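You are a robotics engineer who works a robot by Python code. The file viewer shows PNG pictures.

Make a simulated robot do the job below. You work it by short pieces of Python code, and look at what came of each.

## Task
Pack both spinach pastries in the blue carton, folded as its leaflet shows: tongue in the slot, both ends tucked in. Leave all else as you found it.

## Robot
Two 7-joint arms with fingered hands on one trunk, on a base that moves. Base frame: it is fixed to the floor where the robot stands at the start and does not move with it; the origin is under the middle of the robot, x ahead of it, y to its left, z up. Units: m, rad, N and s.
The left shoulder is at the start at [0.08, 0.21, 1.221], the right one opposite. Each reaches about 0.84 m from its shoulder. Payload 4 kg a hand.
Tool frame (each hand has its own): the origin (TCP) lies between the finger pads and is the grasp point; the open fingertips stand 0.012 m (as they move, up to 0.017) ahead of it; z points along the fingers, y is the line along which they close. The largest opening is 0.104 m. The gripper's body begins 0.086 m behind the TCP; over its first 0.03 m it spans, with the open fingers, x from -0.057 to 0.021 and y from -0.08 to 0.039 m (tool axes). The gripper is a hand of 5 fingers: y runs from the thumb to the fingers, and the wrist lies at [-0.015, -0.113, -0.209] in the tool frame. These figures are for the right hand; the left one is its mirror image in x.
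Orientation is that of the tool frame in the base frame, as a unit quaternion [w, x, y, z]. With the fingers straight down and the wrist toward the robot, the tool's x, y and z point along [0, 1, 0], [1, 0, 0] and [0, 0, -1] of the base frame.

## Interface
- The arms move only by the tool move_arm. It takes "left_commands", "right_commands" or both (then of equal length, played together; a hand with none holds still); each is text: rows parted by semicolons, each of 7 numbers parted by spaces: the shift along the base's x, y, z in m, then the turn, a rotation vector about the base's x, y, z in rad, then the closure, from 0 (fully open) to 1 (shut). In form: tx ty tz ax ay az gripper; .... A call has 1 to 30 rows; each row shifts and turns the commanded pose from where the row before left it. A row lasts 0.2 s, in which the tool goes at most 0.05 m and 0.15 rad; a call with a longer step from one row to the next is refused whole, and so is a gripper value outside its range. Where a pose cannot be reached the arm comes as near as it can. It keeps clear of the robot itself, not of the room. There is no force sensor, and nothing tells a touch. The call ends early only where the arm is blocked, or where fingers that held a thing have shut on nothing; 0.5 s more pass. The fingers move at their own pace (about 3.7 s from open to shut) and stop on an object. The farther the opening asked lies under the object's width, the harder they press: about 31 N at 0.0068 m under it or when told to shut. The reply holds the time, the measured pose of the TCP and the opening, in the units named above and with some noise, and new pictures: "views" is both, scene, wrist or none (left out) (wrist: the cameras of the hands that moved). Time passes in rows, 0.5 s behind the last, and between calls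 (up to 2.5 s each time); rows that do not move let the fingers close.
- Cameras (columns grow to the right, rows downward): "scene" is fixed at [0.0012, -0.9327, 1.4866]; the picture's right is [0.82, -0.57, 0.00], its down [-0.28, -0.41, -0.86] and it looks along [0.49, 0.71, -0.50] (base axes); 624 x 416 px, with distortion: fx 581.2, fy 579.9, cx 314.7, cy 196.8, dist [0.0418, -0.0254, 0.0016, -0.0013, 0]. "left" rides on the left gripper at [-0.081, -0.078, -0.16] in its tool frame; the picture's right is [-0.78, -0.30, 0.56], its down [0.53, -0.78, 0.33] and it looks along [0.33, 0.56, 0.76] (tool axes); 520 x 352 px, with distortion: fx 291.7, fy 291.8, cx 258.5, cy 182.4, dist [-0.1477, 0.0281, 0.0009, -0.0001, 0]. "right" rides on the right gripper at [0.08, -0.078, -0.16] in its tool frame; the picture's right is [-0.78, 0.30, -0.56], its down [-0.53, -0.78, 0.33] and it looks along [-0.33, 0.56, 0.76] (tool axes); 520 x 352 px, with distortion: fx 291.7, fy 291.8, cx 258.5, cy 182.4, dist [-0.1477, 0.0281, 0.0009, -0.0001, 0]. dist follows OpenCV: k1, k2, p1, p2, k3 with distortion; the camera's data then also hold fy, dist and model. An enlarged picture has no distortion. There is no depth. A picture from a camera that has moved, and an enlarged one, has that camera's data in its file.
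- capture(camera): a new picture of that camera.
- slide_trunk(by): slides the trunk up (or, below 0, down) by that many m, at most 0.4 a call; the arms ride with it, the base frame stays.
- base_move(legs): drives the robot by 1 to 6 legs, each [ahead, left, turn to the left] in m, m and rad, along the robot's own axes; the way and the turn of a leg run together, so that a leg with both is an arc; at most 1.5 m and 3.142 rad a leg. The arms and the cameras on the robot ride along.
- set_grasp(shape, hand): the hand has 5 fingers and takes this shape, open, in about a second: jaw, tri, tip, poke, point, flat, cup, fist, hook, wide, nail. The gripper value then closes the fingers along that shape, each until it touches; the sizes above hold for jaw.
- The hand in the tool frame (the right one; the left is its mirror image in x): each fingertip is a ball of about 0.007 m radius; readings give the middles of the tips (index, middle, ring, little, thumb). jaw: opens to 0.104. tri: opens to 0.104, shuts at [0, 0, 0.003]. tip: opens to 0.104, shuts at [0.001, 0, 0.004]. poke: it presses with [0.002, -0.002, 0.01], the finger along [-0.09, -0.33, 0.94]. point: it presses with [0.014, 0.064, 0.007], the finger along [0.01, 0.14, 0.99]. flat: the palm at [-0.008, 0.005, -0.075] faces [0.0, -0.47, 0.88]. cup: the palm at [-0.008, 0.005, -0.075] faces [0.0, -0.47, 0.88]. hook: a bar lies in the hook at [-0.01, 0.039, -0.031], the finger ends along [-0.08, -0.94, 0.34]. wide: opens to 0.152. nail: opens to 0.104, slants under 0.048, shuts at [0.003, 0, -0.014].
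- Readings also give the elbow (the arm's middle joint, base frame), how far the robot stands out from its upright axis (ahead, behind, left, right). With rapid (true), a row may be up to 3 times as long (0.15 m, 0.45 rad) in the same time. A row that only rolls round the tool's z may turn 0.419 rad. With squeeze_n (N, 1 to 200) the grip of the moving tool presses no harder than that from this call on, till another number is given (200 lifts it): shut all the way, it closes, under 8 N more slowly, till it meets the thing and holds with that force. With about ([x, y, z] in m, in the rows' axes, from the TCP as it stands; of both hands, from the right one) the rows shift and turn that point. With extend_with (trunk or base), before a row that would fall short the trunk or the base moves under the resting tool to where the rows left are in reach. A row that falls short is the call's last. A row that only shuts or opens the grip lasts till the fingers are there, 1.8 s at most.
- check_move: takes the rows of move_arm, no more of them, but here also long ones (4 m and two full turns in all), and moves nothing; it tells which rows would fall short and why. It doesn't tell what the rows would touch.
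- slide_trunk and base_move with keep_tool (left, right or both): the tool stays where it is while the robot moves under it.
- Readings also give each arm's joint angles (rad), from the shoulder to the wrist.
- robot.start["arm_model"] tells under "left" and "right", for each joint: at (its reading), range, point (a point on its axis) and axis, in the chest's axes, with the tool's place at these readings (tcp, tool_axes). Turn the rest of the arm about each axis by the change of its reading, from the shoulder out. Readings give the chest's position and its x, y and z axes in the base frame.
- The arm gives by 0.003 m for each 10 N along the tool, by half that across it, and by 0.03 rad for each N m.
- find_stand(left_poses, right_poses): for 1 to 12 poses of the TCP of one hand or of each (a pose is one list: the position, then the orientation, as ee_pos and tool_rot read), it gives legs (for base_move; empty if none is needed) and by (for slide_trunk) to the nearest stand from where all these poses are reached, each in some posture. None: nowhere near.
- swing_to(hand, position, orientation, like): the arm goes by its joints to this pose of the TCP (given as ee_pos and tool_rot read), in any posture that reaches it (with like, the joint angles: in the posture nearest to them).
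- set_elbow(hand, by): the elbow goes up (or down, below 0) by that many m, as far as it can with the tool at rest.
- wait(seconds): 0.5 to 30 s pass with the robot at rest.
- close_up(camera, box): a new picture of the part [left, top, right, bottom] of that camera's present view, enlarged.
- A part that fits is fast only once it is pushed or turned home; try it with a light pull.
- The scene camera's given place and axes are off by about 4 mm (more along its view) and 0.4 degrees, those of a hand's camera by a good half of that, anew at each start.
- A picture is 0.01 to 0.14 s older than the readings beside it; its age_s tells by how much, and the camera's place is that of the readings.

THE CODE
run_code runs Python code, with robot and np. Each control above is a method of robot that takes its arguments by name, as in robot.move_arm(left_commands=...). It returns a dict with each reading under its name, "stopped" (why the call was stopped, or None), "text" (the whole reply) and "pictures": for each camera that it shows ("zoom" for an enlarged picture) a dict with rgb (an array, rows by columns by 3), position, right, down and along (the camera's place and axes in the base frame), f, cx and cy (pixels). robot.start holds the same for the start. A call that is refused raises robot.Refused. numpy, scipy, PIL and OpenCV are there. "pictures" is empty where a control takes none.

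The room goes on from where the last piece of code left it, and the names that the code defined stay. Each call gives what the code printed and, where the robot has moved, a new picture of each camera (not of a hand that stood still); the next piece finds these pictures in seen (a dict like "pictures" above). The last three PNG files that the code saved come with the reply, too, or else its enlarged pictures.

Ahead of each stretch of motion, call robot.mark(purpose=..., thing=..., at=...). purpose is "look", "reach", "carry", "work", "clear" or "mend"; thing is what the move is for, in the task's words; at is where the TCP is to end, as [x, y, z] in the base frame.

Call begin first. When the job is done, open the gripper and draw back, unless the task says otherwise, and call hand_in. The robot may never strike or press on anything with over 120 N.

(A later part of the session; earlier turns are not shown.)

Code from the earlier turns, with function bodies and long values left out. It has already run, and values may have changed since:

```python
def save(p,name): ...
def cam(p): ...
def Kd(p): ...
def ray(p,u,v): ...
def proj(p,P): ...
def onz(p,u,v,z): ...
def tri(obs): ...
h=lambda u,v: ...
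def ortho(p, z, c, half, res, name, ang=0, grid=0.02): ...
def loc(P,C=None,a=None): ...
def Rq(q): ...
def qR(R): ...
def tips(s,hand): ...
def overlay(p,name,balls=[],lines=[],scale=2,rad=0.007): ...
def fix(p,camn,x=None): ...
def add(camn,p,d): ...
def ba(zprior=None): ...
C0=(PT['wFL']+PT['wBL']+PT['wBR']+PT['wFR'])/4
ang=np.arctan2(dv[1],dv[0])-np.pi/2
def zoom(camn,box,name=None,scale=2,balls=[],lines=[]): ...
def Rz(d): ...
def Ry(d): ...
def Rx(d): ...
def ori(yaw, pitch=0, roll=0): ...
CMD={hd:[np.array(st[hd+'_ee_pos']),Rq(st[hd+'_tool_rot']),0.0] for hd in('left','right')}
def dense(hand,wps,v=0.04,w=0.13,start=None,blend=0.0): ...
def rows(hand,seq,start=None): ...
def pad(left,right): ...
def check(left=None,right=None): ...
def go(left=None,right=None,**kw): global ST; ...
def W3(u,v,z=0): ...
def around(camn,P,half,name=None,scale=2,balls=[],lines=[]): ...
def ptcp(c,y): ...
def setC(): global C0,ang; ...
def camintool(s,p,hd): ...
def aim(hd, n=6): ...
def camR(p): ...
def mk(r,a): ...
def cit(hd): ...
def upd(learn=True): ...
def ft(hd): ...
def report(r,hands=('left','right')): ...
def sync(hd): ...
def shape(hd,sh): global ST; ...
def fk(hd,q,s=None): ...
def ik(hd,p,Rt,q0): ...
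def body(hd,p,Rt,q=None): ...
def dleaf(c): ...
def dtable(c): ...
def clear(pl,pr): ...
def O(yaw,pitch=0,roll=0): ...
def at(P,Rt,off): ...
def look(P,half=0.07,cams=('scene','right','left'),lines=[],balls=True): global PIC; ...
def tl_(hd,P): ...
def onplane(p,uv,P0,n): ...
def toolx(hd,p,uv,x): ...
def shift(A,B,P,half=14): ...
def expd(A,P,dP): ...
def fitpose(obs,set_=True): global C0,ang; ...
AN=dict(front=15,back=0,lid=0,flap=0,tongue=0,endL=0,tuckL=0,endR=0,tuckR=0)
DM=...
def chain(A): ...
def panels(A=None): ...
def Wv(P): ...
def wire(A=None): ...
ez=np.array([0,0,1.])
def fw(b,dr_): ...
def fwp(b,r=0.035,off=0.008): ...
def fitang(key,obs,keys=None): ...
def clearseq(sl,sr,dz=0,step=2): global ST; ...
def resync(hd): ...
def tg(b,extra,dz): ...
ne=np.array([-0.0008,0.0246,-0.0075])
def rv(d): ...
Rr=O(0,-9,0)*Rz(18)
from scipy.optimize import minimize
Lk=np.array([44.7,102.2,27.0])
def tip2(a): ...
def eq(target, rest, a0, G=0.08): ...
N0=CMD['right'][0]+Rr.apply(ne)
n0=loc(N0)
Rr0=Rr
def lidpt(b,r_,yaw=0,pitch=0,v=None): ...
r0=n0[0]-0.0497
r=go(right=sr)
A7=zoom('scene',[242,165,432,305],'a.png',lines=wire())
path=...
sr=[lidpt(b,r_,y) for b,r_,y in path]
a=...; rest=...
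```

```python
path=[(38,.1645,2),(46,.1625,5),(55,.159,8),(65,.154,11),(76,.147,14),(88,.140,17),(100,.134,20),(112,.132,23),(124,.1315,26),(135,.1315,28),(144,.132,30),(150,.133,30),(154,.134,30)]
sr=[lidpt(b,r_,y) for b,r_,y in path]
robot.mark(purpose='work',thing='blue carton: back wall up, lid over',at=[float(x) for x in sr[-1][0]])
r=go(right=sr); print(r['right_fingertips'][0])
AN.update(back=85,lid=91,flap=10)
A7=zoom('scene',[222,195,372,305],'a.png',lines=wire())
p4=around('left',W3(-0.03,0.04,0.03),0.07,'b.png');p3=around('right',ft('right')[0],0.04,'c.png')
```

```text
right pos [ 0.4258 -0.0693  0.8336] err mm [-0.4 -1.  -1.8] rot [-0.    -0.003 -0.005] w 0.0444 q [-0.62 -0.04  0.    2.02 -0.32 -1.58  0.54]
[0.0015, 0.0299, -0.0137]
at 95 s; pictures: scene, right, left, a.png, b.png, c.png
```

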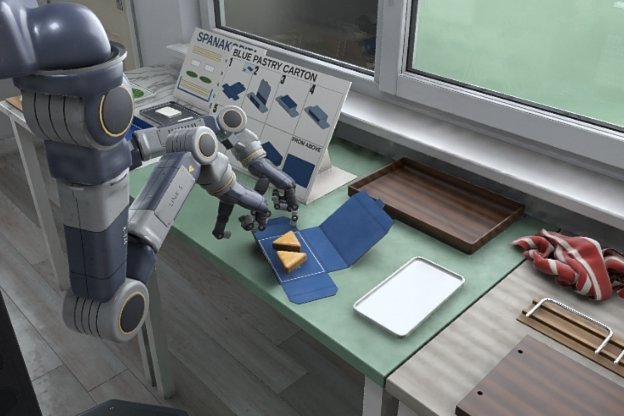

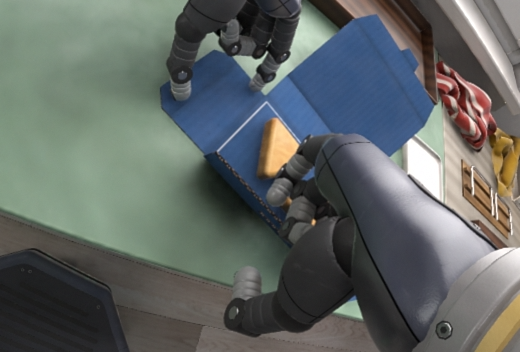

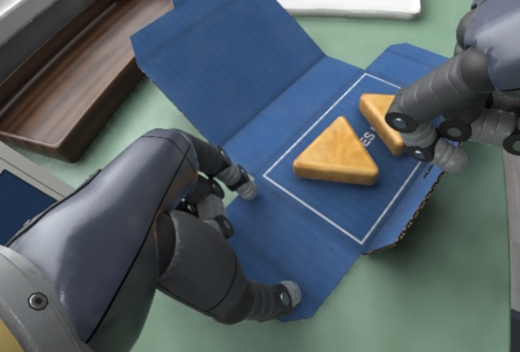

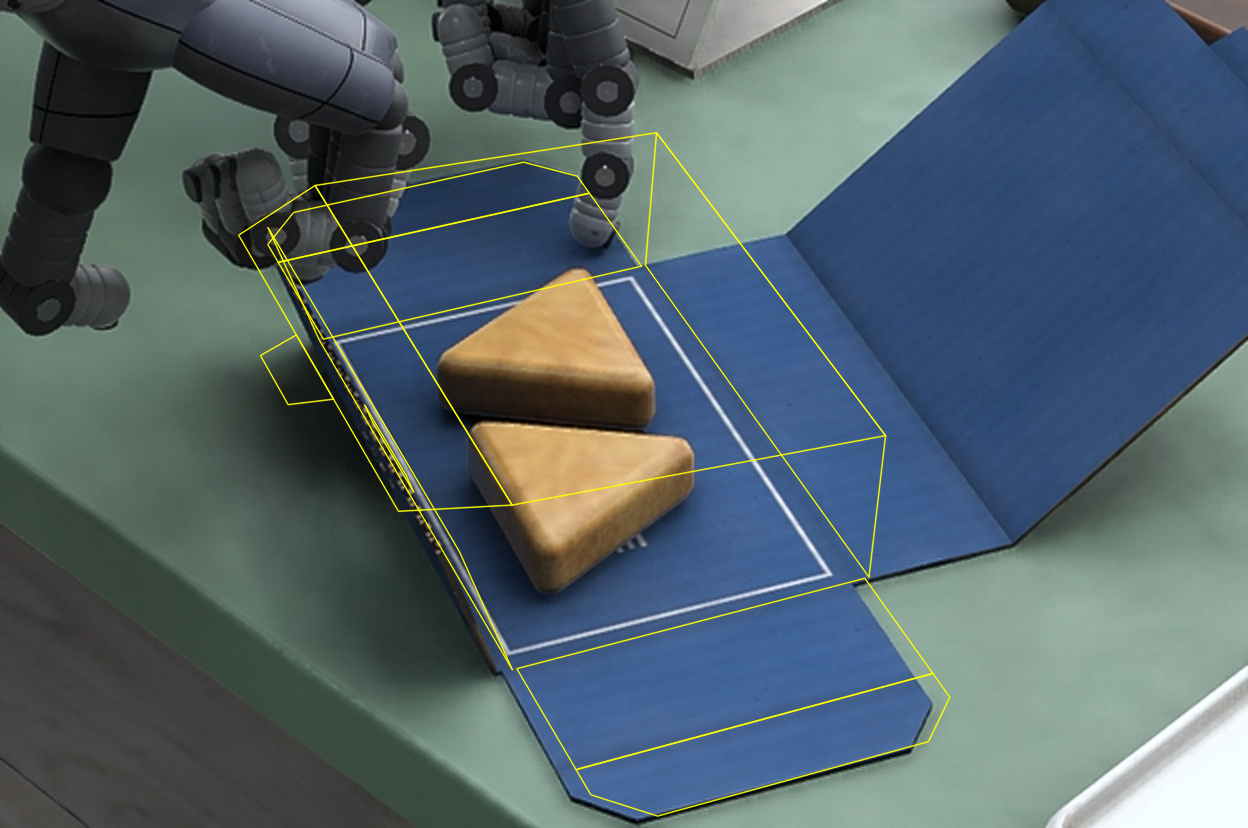

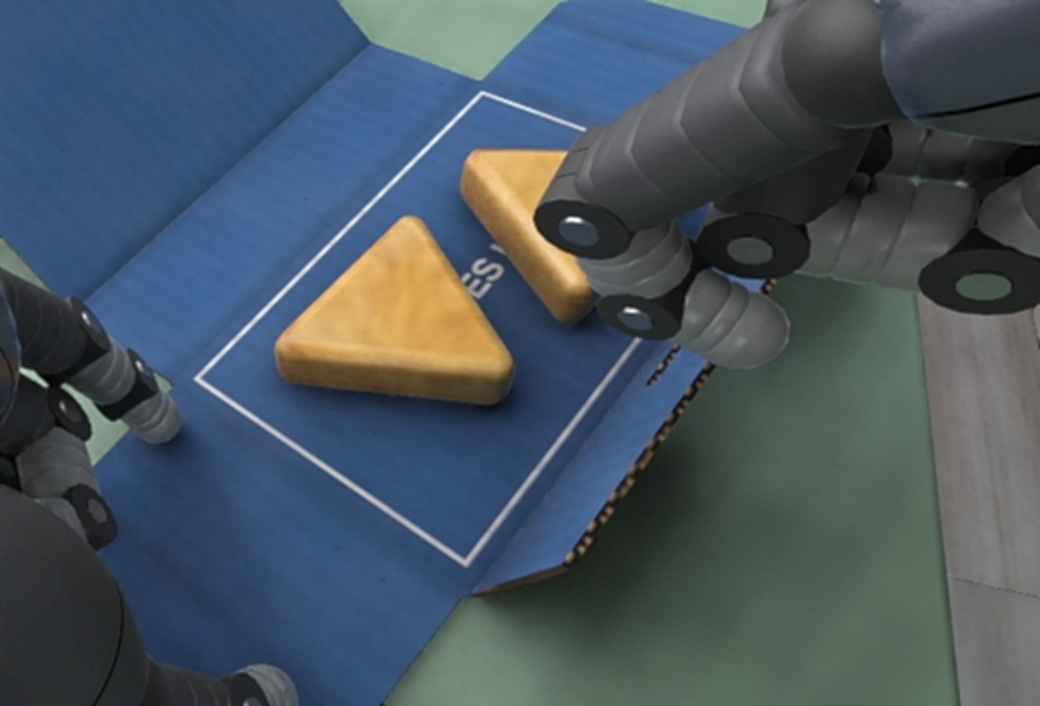

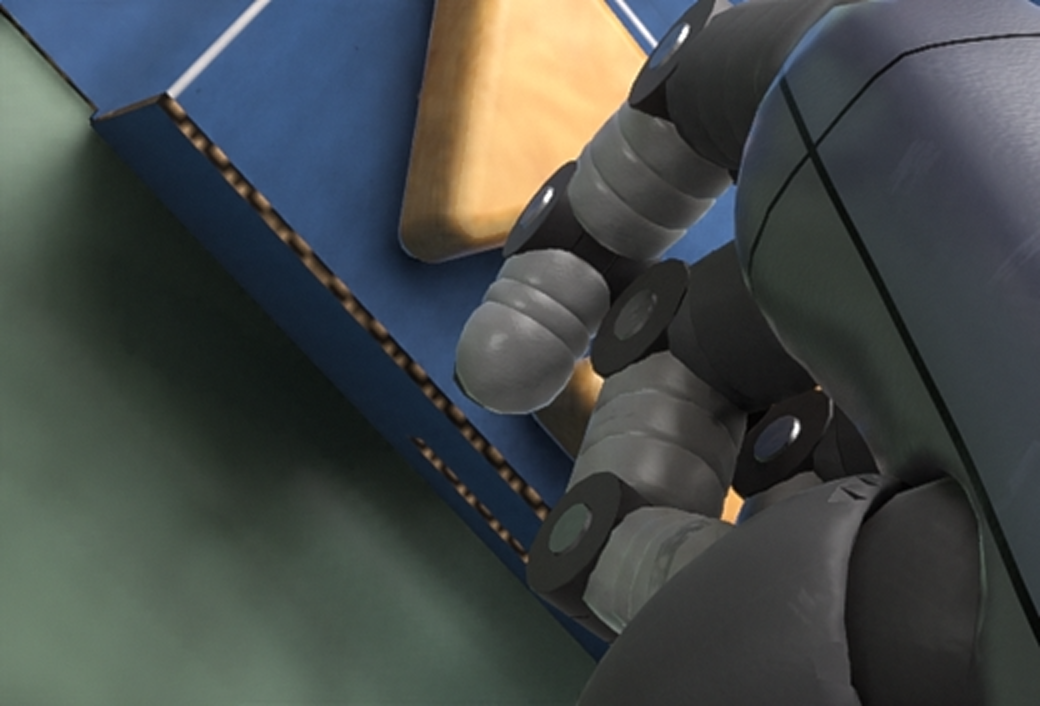

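```python
fitpose([(A7,(632,279),[0.0444,0.0747,0]),(A7,(830,574),[0.0444,-0.0747,0]),(A7,(510,653),[-0.0444,-0.0747,0])])
eu=W3(1,0)-W3(0,0); ev=W3(0,1)-W3(0,0)
AN.update(back=0,lid=37,flap=3,tongue=0)
A8=zoom('scene',[310,185,420,280],'a.png',lines=wire()); A9=zoom('scene',[355,188,405,232],'b.png')
```

```text
moved (u,v) mm [-2.7 -0.7] turn -1.03 res [-0.  -0.2  0.1  0.1 -0.1  0.1]
[ 0.512  -0.1124  0.7825] -12.920279163865077
at 95 s; pictures: a.png, b.png
```

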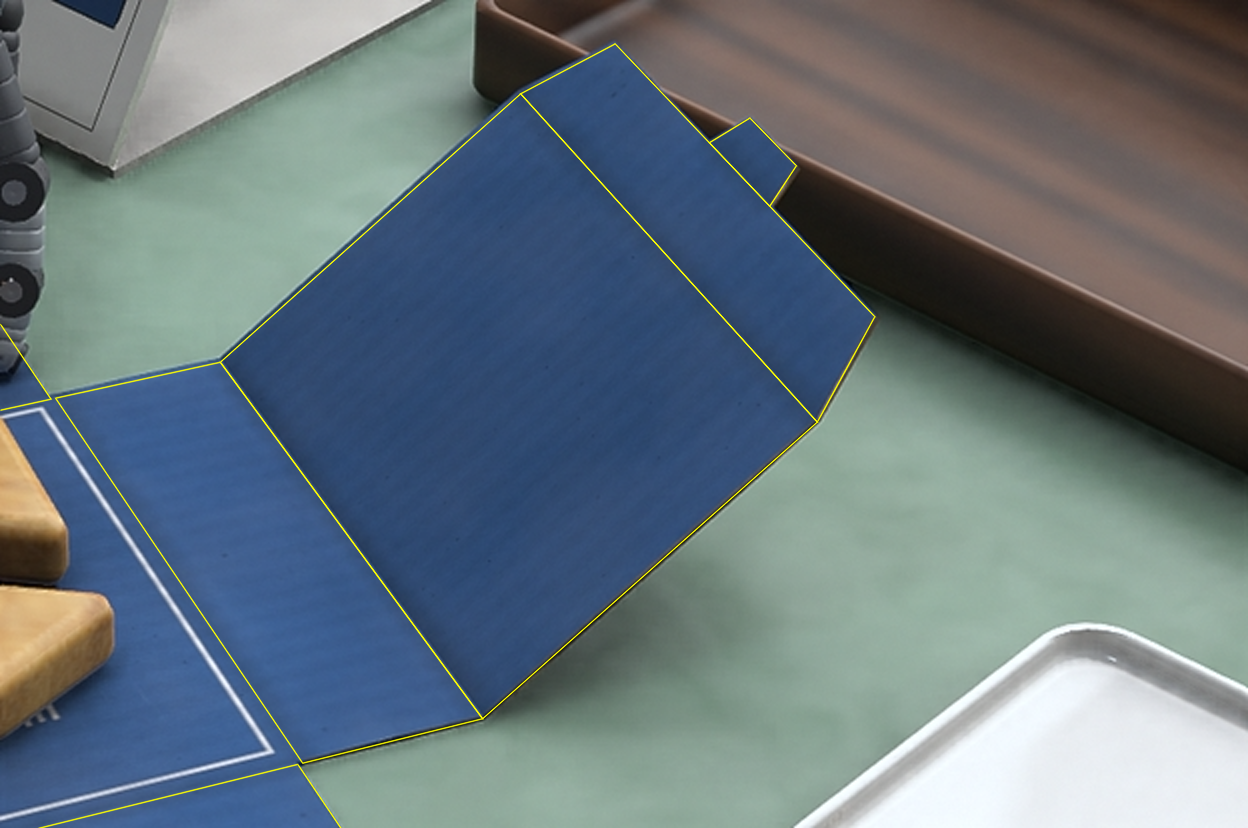

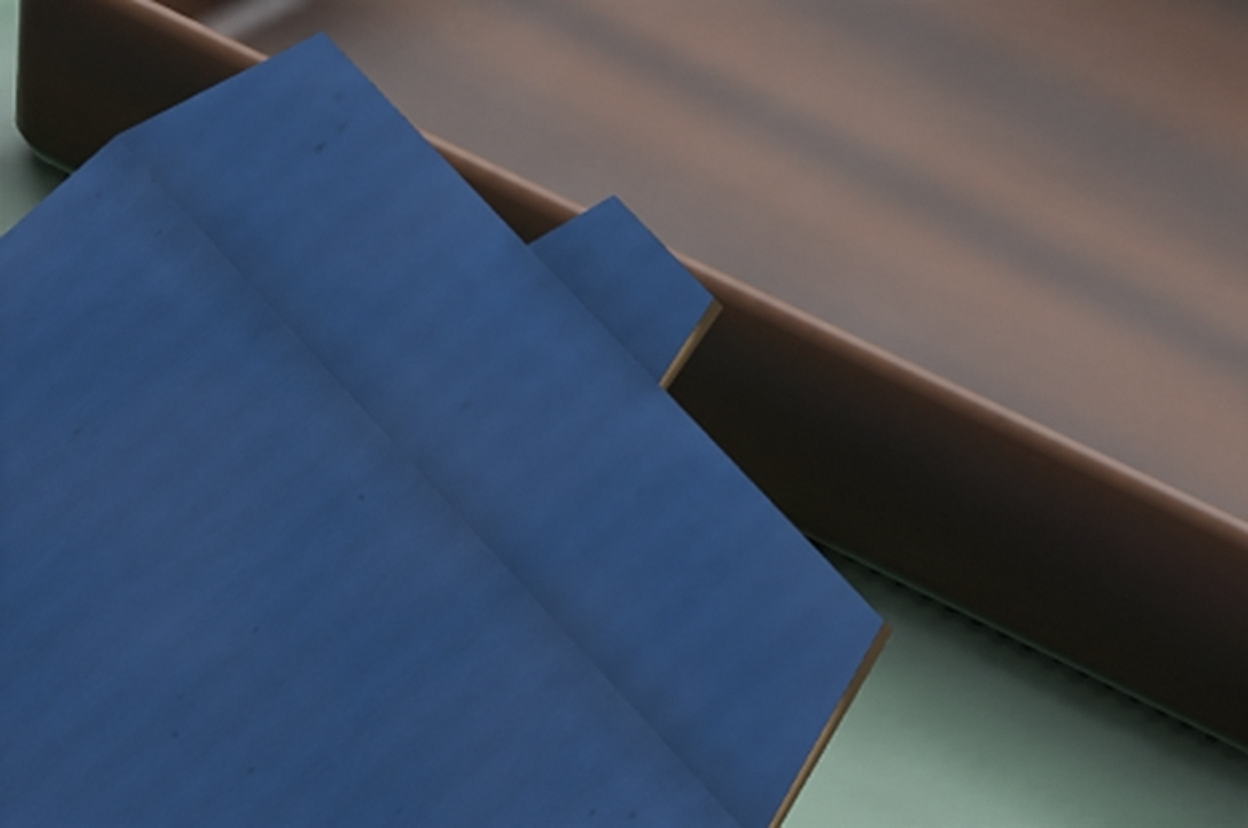

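```python
Sx=chain(AN)[3]; print(chain(AN))
def gval(w): return 1-w/0.1035
def ic(w): return np.array([0.001,w/2+0.0065,-0.015])      # index ball centre, nail shape, opening w
def hp(u,z,w,pit=0,v=0.0,yaw=0):
    Rq_=rv(pit)*O(yaw,0,0); return (at(W3(u,v,z),Rq_,ic(w)),Rq_,gval(w))
p0=CMD['right'][0]
wp=[(p0+ez*0.03+eu*0.02-ev*0.015,None,None),hp(0.08,0.125,0.04,0,-0.005,6),hp(Sx[0]+0.012,Sx[1]+0.042,0.032,1),hp(Sx[0]+0.021,Sx[1]+0.022,0.032,1),hp(Sx[0]+0.020,Sx[1]+0.001,0.032,1)]
s1=dense('right',wp[:4],v=0.035,blend=0.4); sr=s1+dense('right',wp[4:],v=0.008,start=s1[-1])
clearseq(None,sr,step=3); check(right=sr)
```

```text
[[ 0.0497 -0.001 ]
 [ 0.0944 -0.001 ]
 [ 0.176   0.0605]
 [ 0.1959  0.0772]
 [ 0.2045  0.0844]]
 0 | [-0.1  0.3 -0.   1.3  0.7 -1.3 -0.5] e0.000 leaf 0.053 tab 0.048 | [-0.6  0.   0.1  2.  -0.3 -1.7  0.4] e0.000 leaf 0.243 tab 0.144 | btw 0.054 0 0
 3 | [-0.1  0.3 -0.   1.3  0.7 -1.3 -0.5] e0.000 leaf 0.053 tab 0.048 | [-0.4  0.2  0.1  1.9 -0.2 -1.6  0.3] e0.000 leaf 0.223 tab 0.170 | btw 0.046 0 0
 6 | [-0.1  0.3 -0.   1.3  0.7 -1.3 -0.5] e0.000 leaf 0.053 tab 0.048 | [-0.3  0.4  0.2  1.6 -0.3 -1.4  0.3] e0.000 leaf 0.201 tab 0.164 | btw 0.079 0 0
 9 | [-0.1  0.3 -0.   1.3  0.7 -1.3 -0.5] e0.000 leaf 0.053 tab 0.048 | [-0.3  0.6  0.2  1.3 -0.3 -1.2  0.3] e0.000 leaf 0.140 tab 0.152 | btw 0.128 0 15
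12 | [-0.1  0.3 -0.   1.3  0.7 -1.3 -0.5] e0.000 leaf 0.053 tab 0.048 | [-0.3  0.6  0.2  1.2 -0.3 -1.2  0.3] e0.000 leaf 0.132 tab 0.131 | btw 0.118 8 0
13 rows: every row is in reach
right fingertips at the last pose, as now bent (base frame): [[0.73, -0.162, 0.859], [0.694, -0.164, 0.891], [0.688, -0.179, 0.899], [0.684, -0.189, 0.906], [0.671, -0.147, 0.858]]
at 95 s; pictures: scene
```

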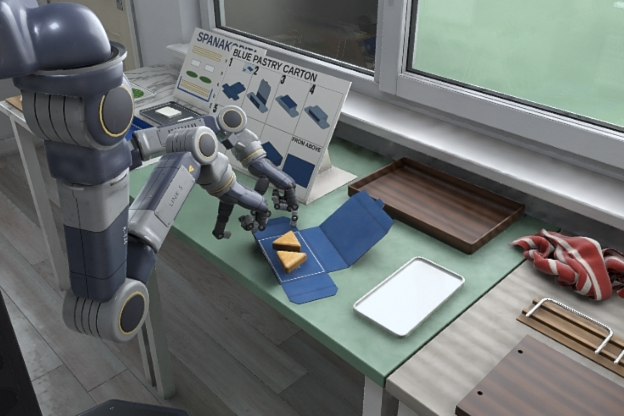

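```python
sr=sr+dense('right',[hp(Sx[0]+0.0135,Sx[1]+0.0005,0.016,1)],v=0.003,start=sr[-1])
robot.mark(purpose='reach',thing='blue carton: tongue',at=[float(x) for x in sr[-1][0]])
r=go(right=sr,squeeze_n=30); print(r['right_fingertips'])
def l3(P,hs=(0.035,0.03,0.03),lines=[]):
    global PIC
    PIC={}
    for cn,nm,hh in zip(('scene','right','left'),'abc',hs):
        if not hh: continue
        try: PIC[cn]=around(cn,P,hh,nm+'.png',lines=lines)
        except Exception as e: print(cn,'no view',str(e)[:60])
l3(W3(Sx[0],0,Sx[1]),lines=wire())
```

```text
right pos [ 0.7028 -0.1569  0.8438] err mm [ 0.7  0.1 -1.1] rot [0.001 0.001 0.002] w 0.0159 q [-0.3   0.6   0.24  1.23 -0.33 -1.17  0.3 ]
[[0.004, 0.0162, -0.0124], [-0.0089, -0.0036, -0.0492], [-0.0253, -0.0071, -0.056], [-0.037, -0.0075, -0.0635], [0.0026, -0.0159, -0.0152]]
at 100 s; pictures: scene, right, a.png, b.png, c.png
```

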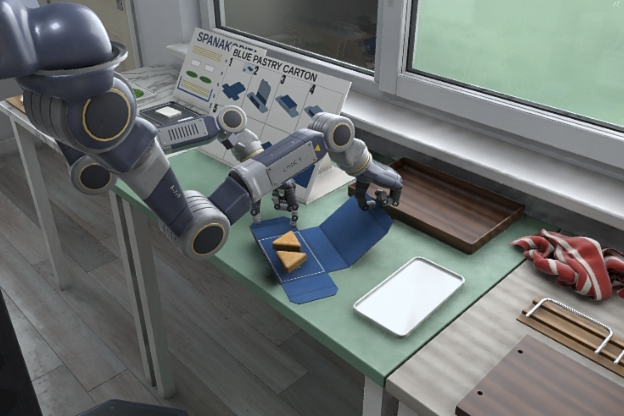

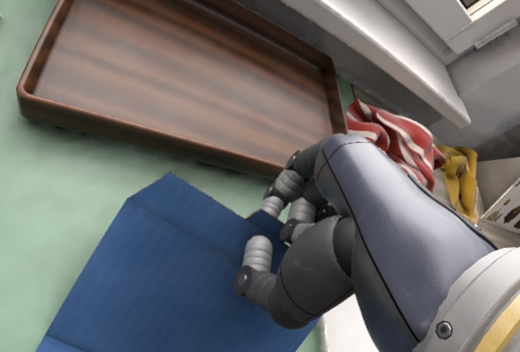

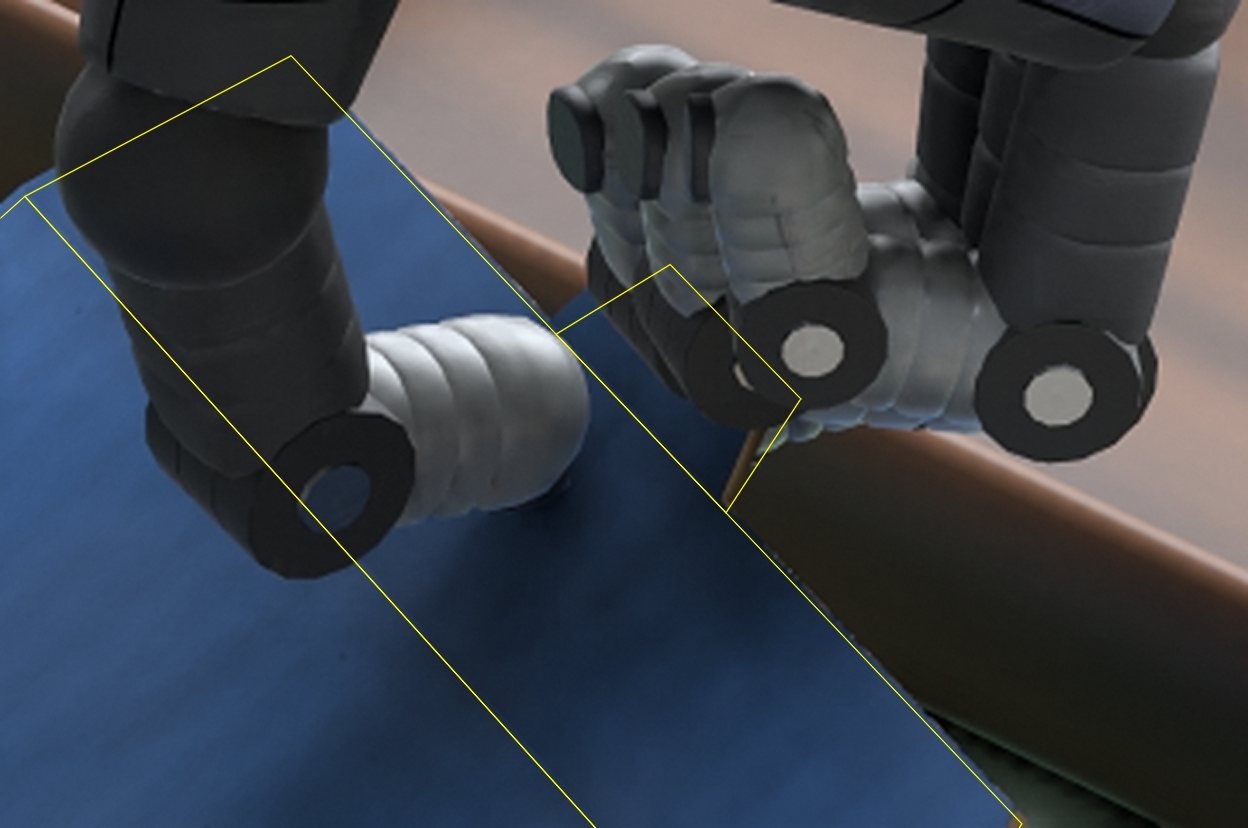

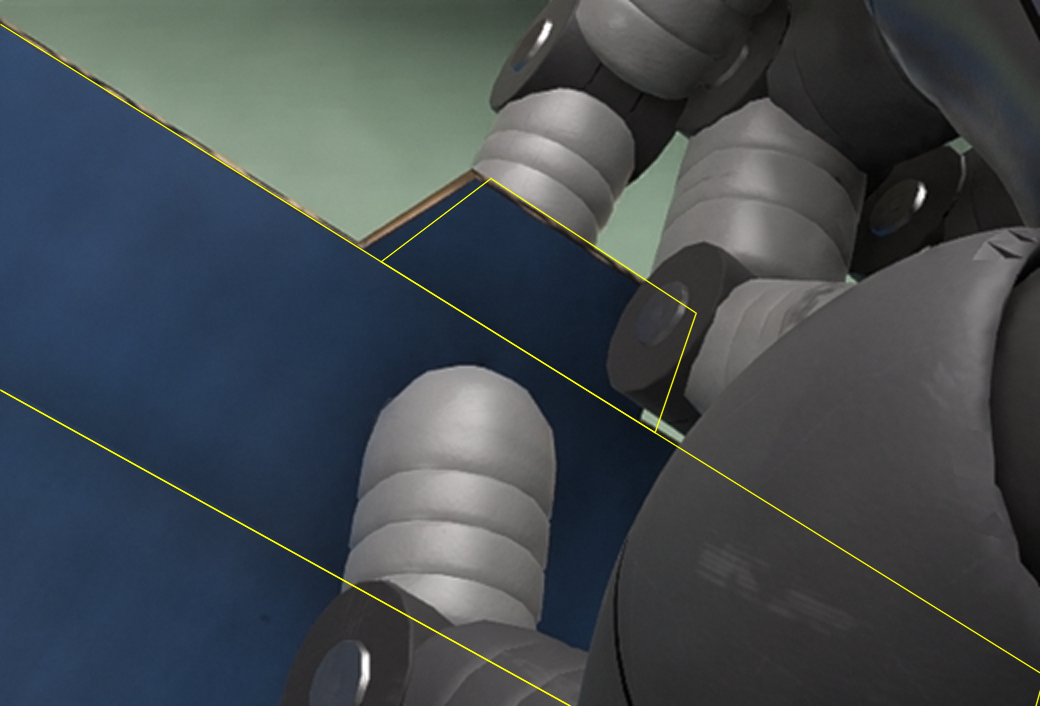

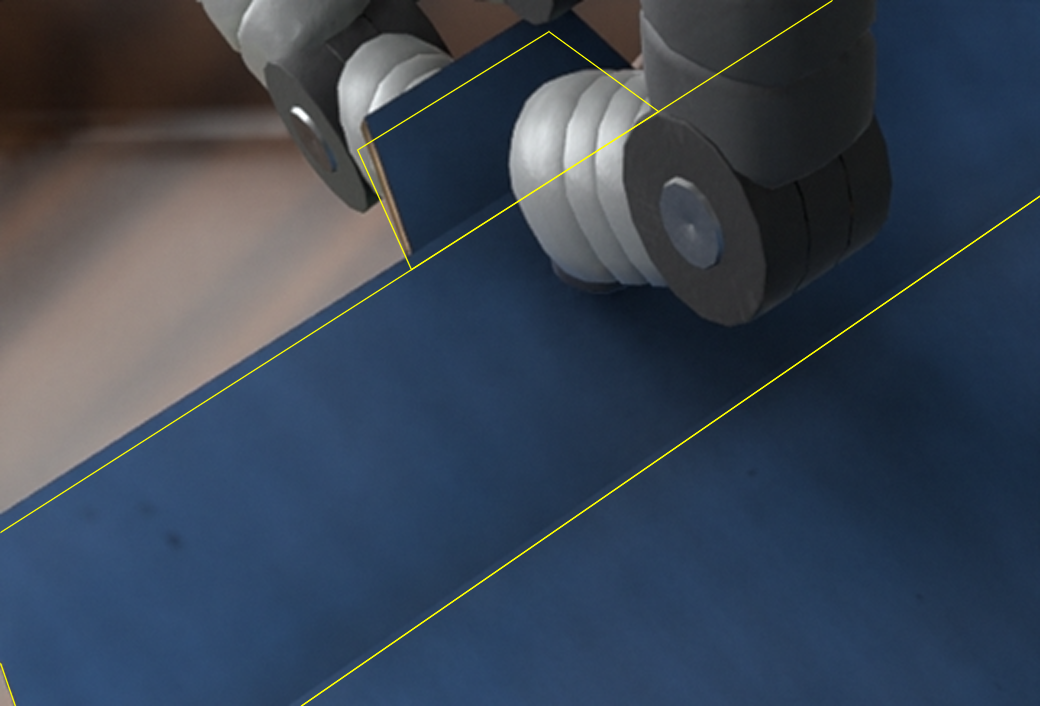

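```python
def T2(n,a,b,ca='right',cb='left'):
    X,e=tri([(PIC[ca],*h(*a)),(PIC[cb],*h(*b))]); print(n,loc(X),e,'tool',CMD['right'][1].inv().apply(X-CMD['right'][0])); return loc(X)
a=T2('tip',(478,178),(368,119)); b=T2('root',(364,249),(411,253)); print(np.degrees(np.arctan2((a-b)[2],(a-b)[0])))
T2('DIP',(541,40),(314,140)); T2('IP',(335,675),(690,223)); T2('flapcorner',(0,22),(0,514))
print(loc(onplane(PIC['scene'],(724,503),W3(0,-0.0158,0),ev)),loc(onplane(PIC['scene'],(756,432),W3(0,-0.0135,0),ev)),'thumb nail',loc(onplane(PIC['scene'],(568,487),W3(0,0.002,0),ev)))
```

```text
tip [0.2017 0.0129 0.087 ] [0.0016, 0.0016] tool [ 0.0139  0.0069 -0.0244]
root [0.1948 0.0171 0.0788] [0.0013, 0.0013] tool [ 0.0181 -0.0001 -0.0163]
50.21372649812454
DIP [0.2234 0.0079 0.0797] [0.0013, 0.0013] tool [ 0.0089  0.0285 -0.0167]
IP [0.1599 0.009  0.0838] [0.0017, 0.0017] tool [ 0.01   -0.0349 -0.0219]
flapcorner [0.1972 0.0582 0.0774] [0.0041, 0.0041] tool [ 0.0592  0.0023 -0.0149]
[ 0.1957 -0.0158  0.0782] [ 0.1996 -0.0135  0.083 ] thumb nail [0.1905 0.002  0.0708]
at 100 s; pictures: none, as the robot has not moved
```

```python
def tdown(th,s=-0.0115,extra=0):
    t=1-th/37; ph=3*(1-t); S_=chain({**AN,'lid':th,'flap':ph})[3]; a=np.radians(th+ph)
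    q=S_+s*np.array([np.cos(a),np.sin(a)])+(0.0006+0.0016*t-extra)*np.array([-np.sin(a),np.cos(a)])+[0.0225,0.0073]
    return hp(q[0],q[1],0.016,1)
print(loc(tdown(37)[0])-loc(CMD['right'][0]))
sr=[tdown(t) for t in(35,31,27,23,19,15,12)]
robot.mark(purpose='work',thing='blue carton: crease the tongue',at=[float(x) for x in sr[-1][0]])
r=go(right=sr); print(r['right_fingertips'])
AN.update(lid=12,flap=1,tongue=45); Sx=chain(AN)[3]
l3(W3(Sx[0],0,Sx[1]+0.004),lines=wire())
```

```text
[-0.0002 -0.     -0.0001]
right pos [ 0.7233 -0.1631  0.8004] err mm [ 0.6 -1.4  0.7] rot [0.001 0.001 0.001] w 0.017 q [-0.26  0.63  0.24  1.03 -0.34 -1.01  0.33]
[[0.004, 0.0162, -0.0124], [-0.0098, -0.0039, -0.0469], [-0.025, -0.0064, -0.0553], [-0.0369, -0.0073, -0.0612], [0.0023, -0.0157, -0.015]]
at 102 s; pictures: scene, right, a.png, b.png, c.png
```

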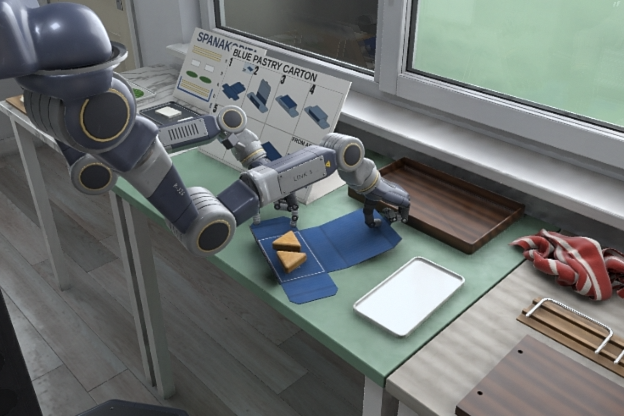

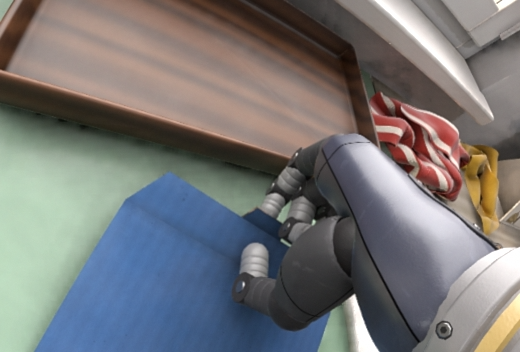

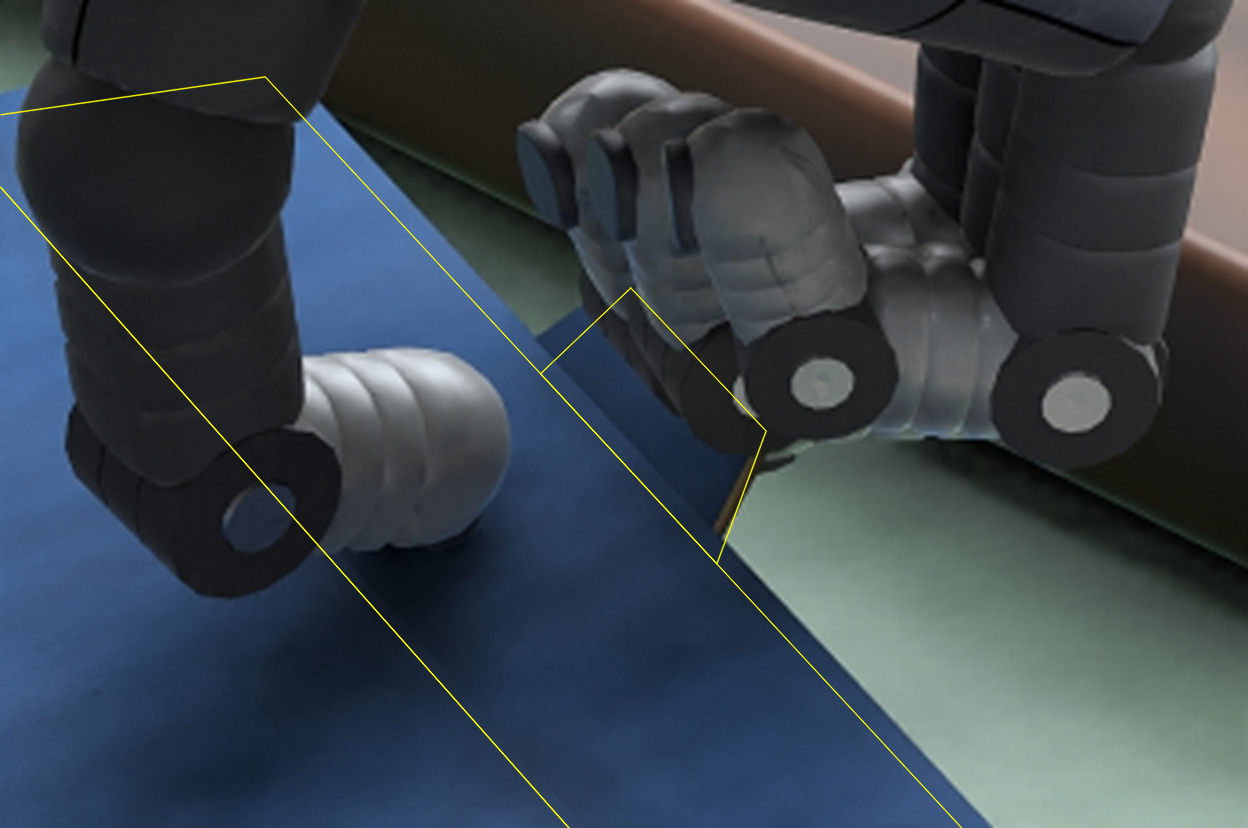

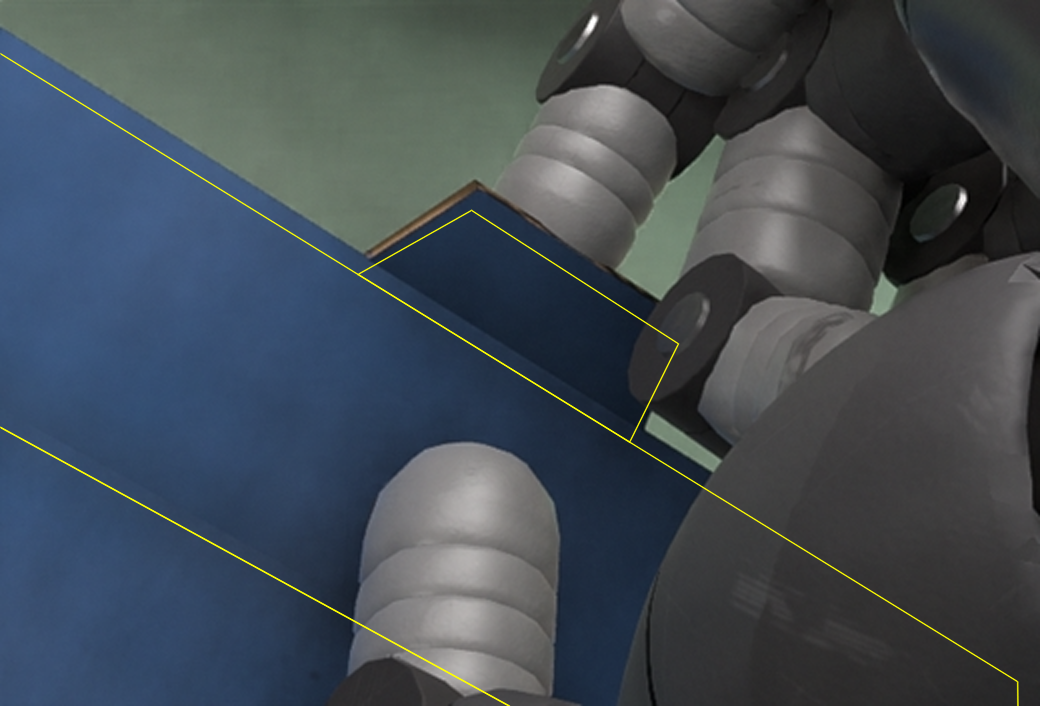

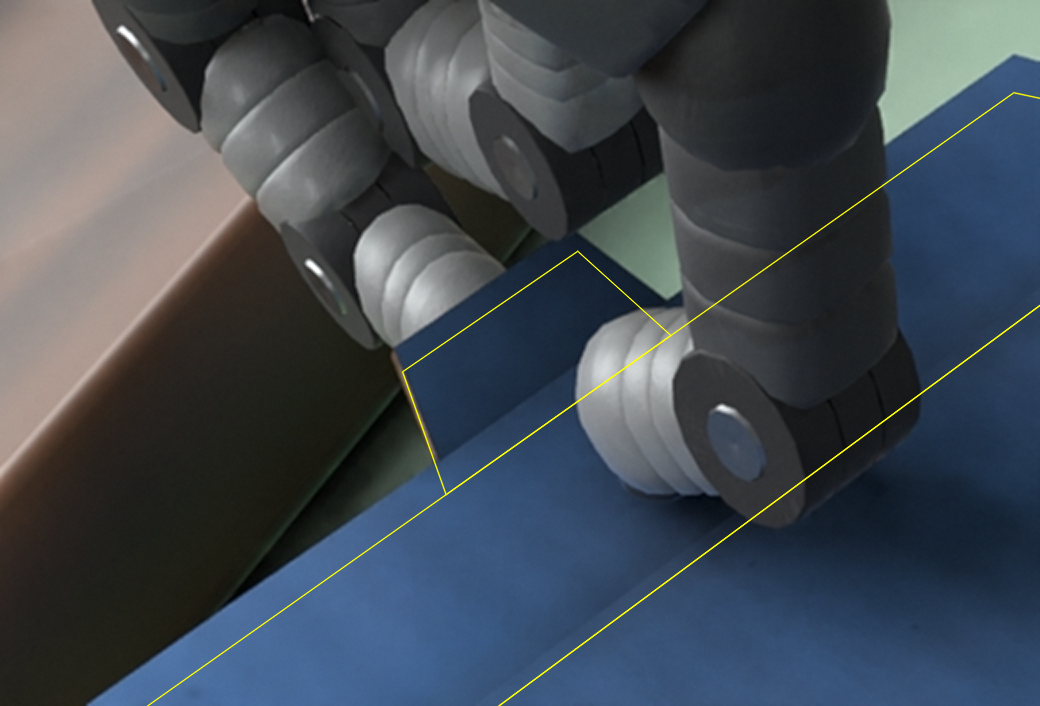

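```python
sr=[tdown(9,-0.012),tdown(6,-0.0125),tdown(3.5,-0.013),tdown(1.5,-0.0135),tdown(0,-0.014),tdown(0,-0.014,0.0008)]
print(loc(sr[-1][0]+sr[-1][1].apply(ic(0.016))))
robot.mark(purpose='work',thing='blue carton: crease the tongue',at=[float(x) for x in sr[-1][0]])
r=go(right=sr); print(r['right_fingertips'])
AN.update(lid=0,flap=0,tongue=75); Sx=chain(AN)[3]
l3(W3(Sx[0],0,Sx[1]+0.006),lines=wire())
```

```text
[0.2311 0.     0.0077]
right pos [ 0.7257 -0.1628  0.7753] err mm [ 2.5 -0.9  0.4] rot [0.003 0.001 0.001] w 0.0153 q [-0.25  0.62  0.24  0.95 -0.35 -0.93  0.35]
[[0.0026, 0.0161, -0.0133], [-0.0098, -0.0039, -0.0469], [-0.025, -0.0064, -0.0553], [-0.0369, -0.0073, -0.0612], [0.0025, -0.0159, -0.0151]]
at 103 s; pictures: scene, right, a.png, b.png, c.png
```

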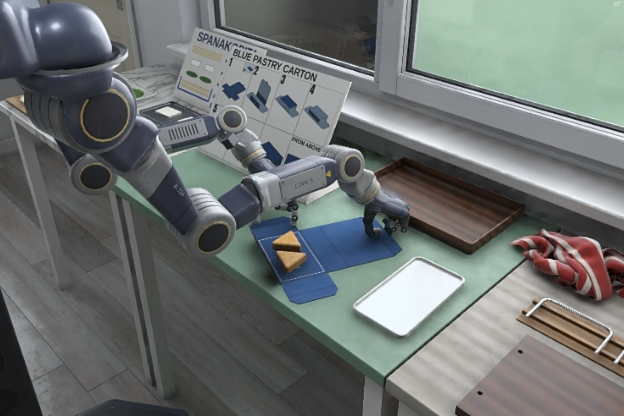

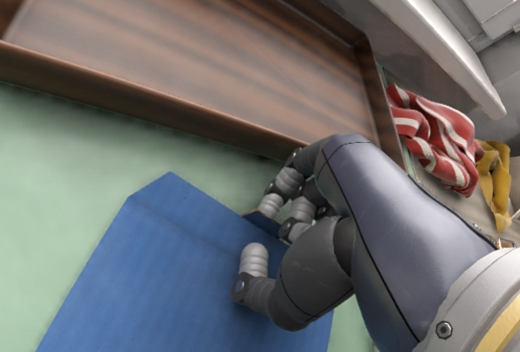

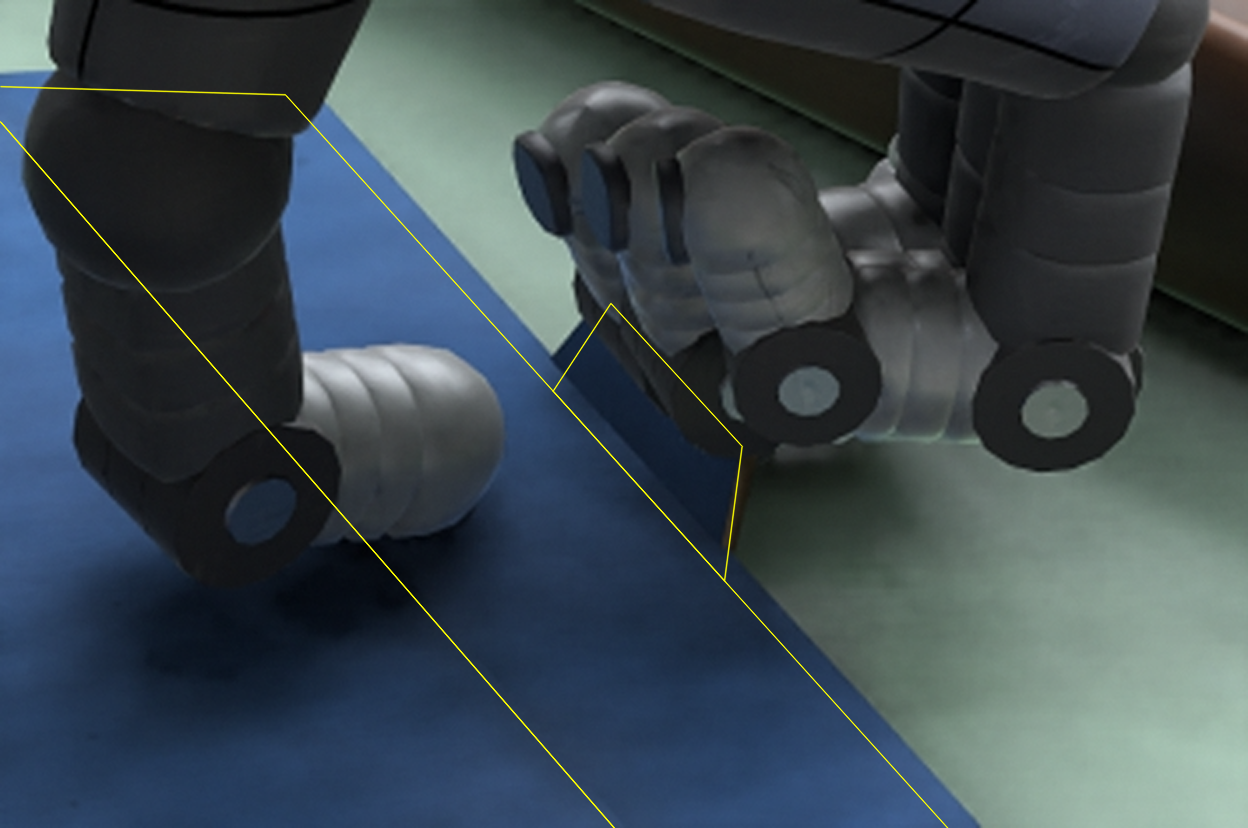

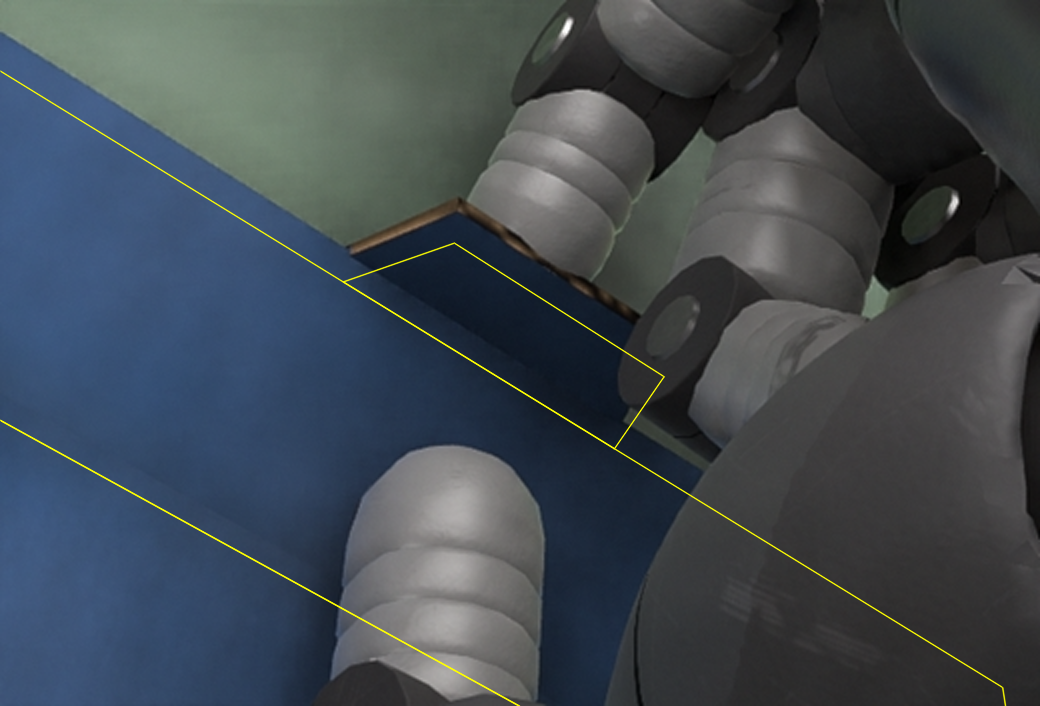

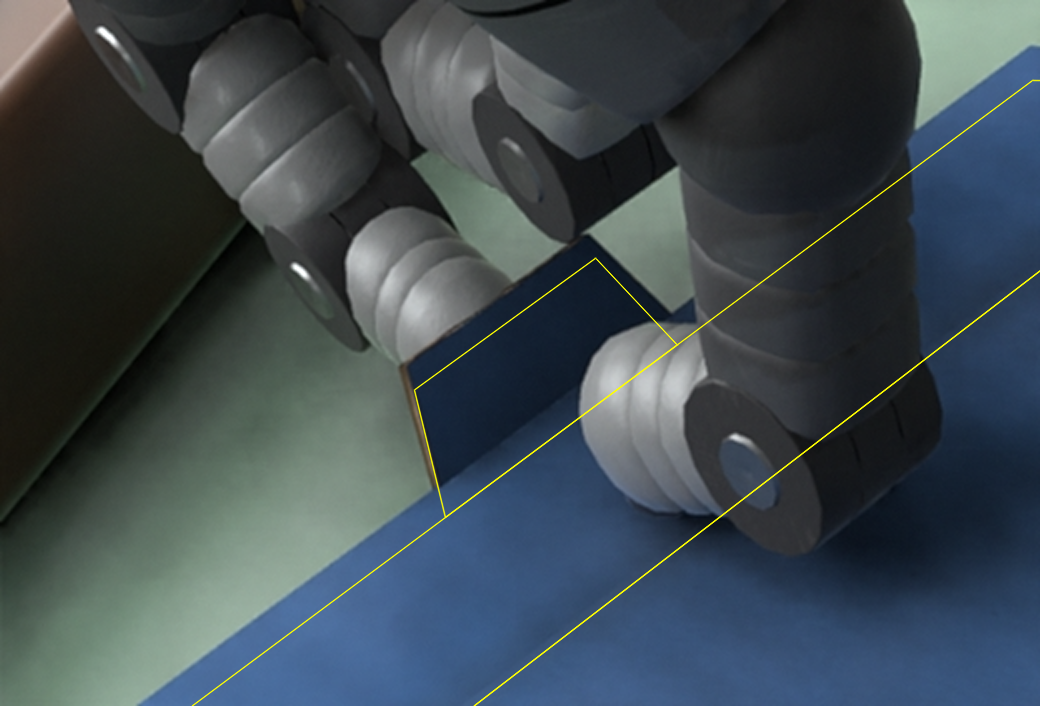

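```python
print(CMD); print(AN, DM, C0, ang)
l3(W3(0.224,0,0.005))
```

```text
{'left': [array([ 0.543 , -0.0011,  0.7882]), Rotation.from_matrix(array([[ 0.6051,  0.7445, -0.2822],
                            [ 0.6747, -0.6677, -0.3146],
                            [-0.4226,  0.    , -0.9063]])), 0.3], 'right': [array([ 0.7232, -0.1618,  0.7749]), Rotation.from_matrix(array([[ 0.2236,  0.9745,  0.017 ],
                            [ 0.9747, -0.2236, -0.0039],
                            [ 0.    ,  0.0175, -0.9998]])), 0.8454106280193237]}
{'front': 72.7, 'back': 0, 'lid': 0, 'flap': 0, 'tongue': 75, 'endL': 0, 'tuckL': 0, 'endR': 0, 'tuckR': 0} {'hu': 0.0497, 'hv': 0.0797, 'front': 0.0433, 'back': 0.0447, 'lid': 0.1022, 'flap': 0.026, 'tongue': 0.0112, 'end': 0.0425, 'tuck': 0.0238, 'hz': -0.001} [ 0.512  -0.1124  0.7825] -0.22550141168626556
at 103 s; pictures: a.png, b.png, c.png
```

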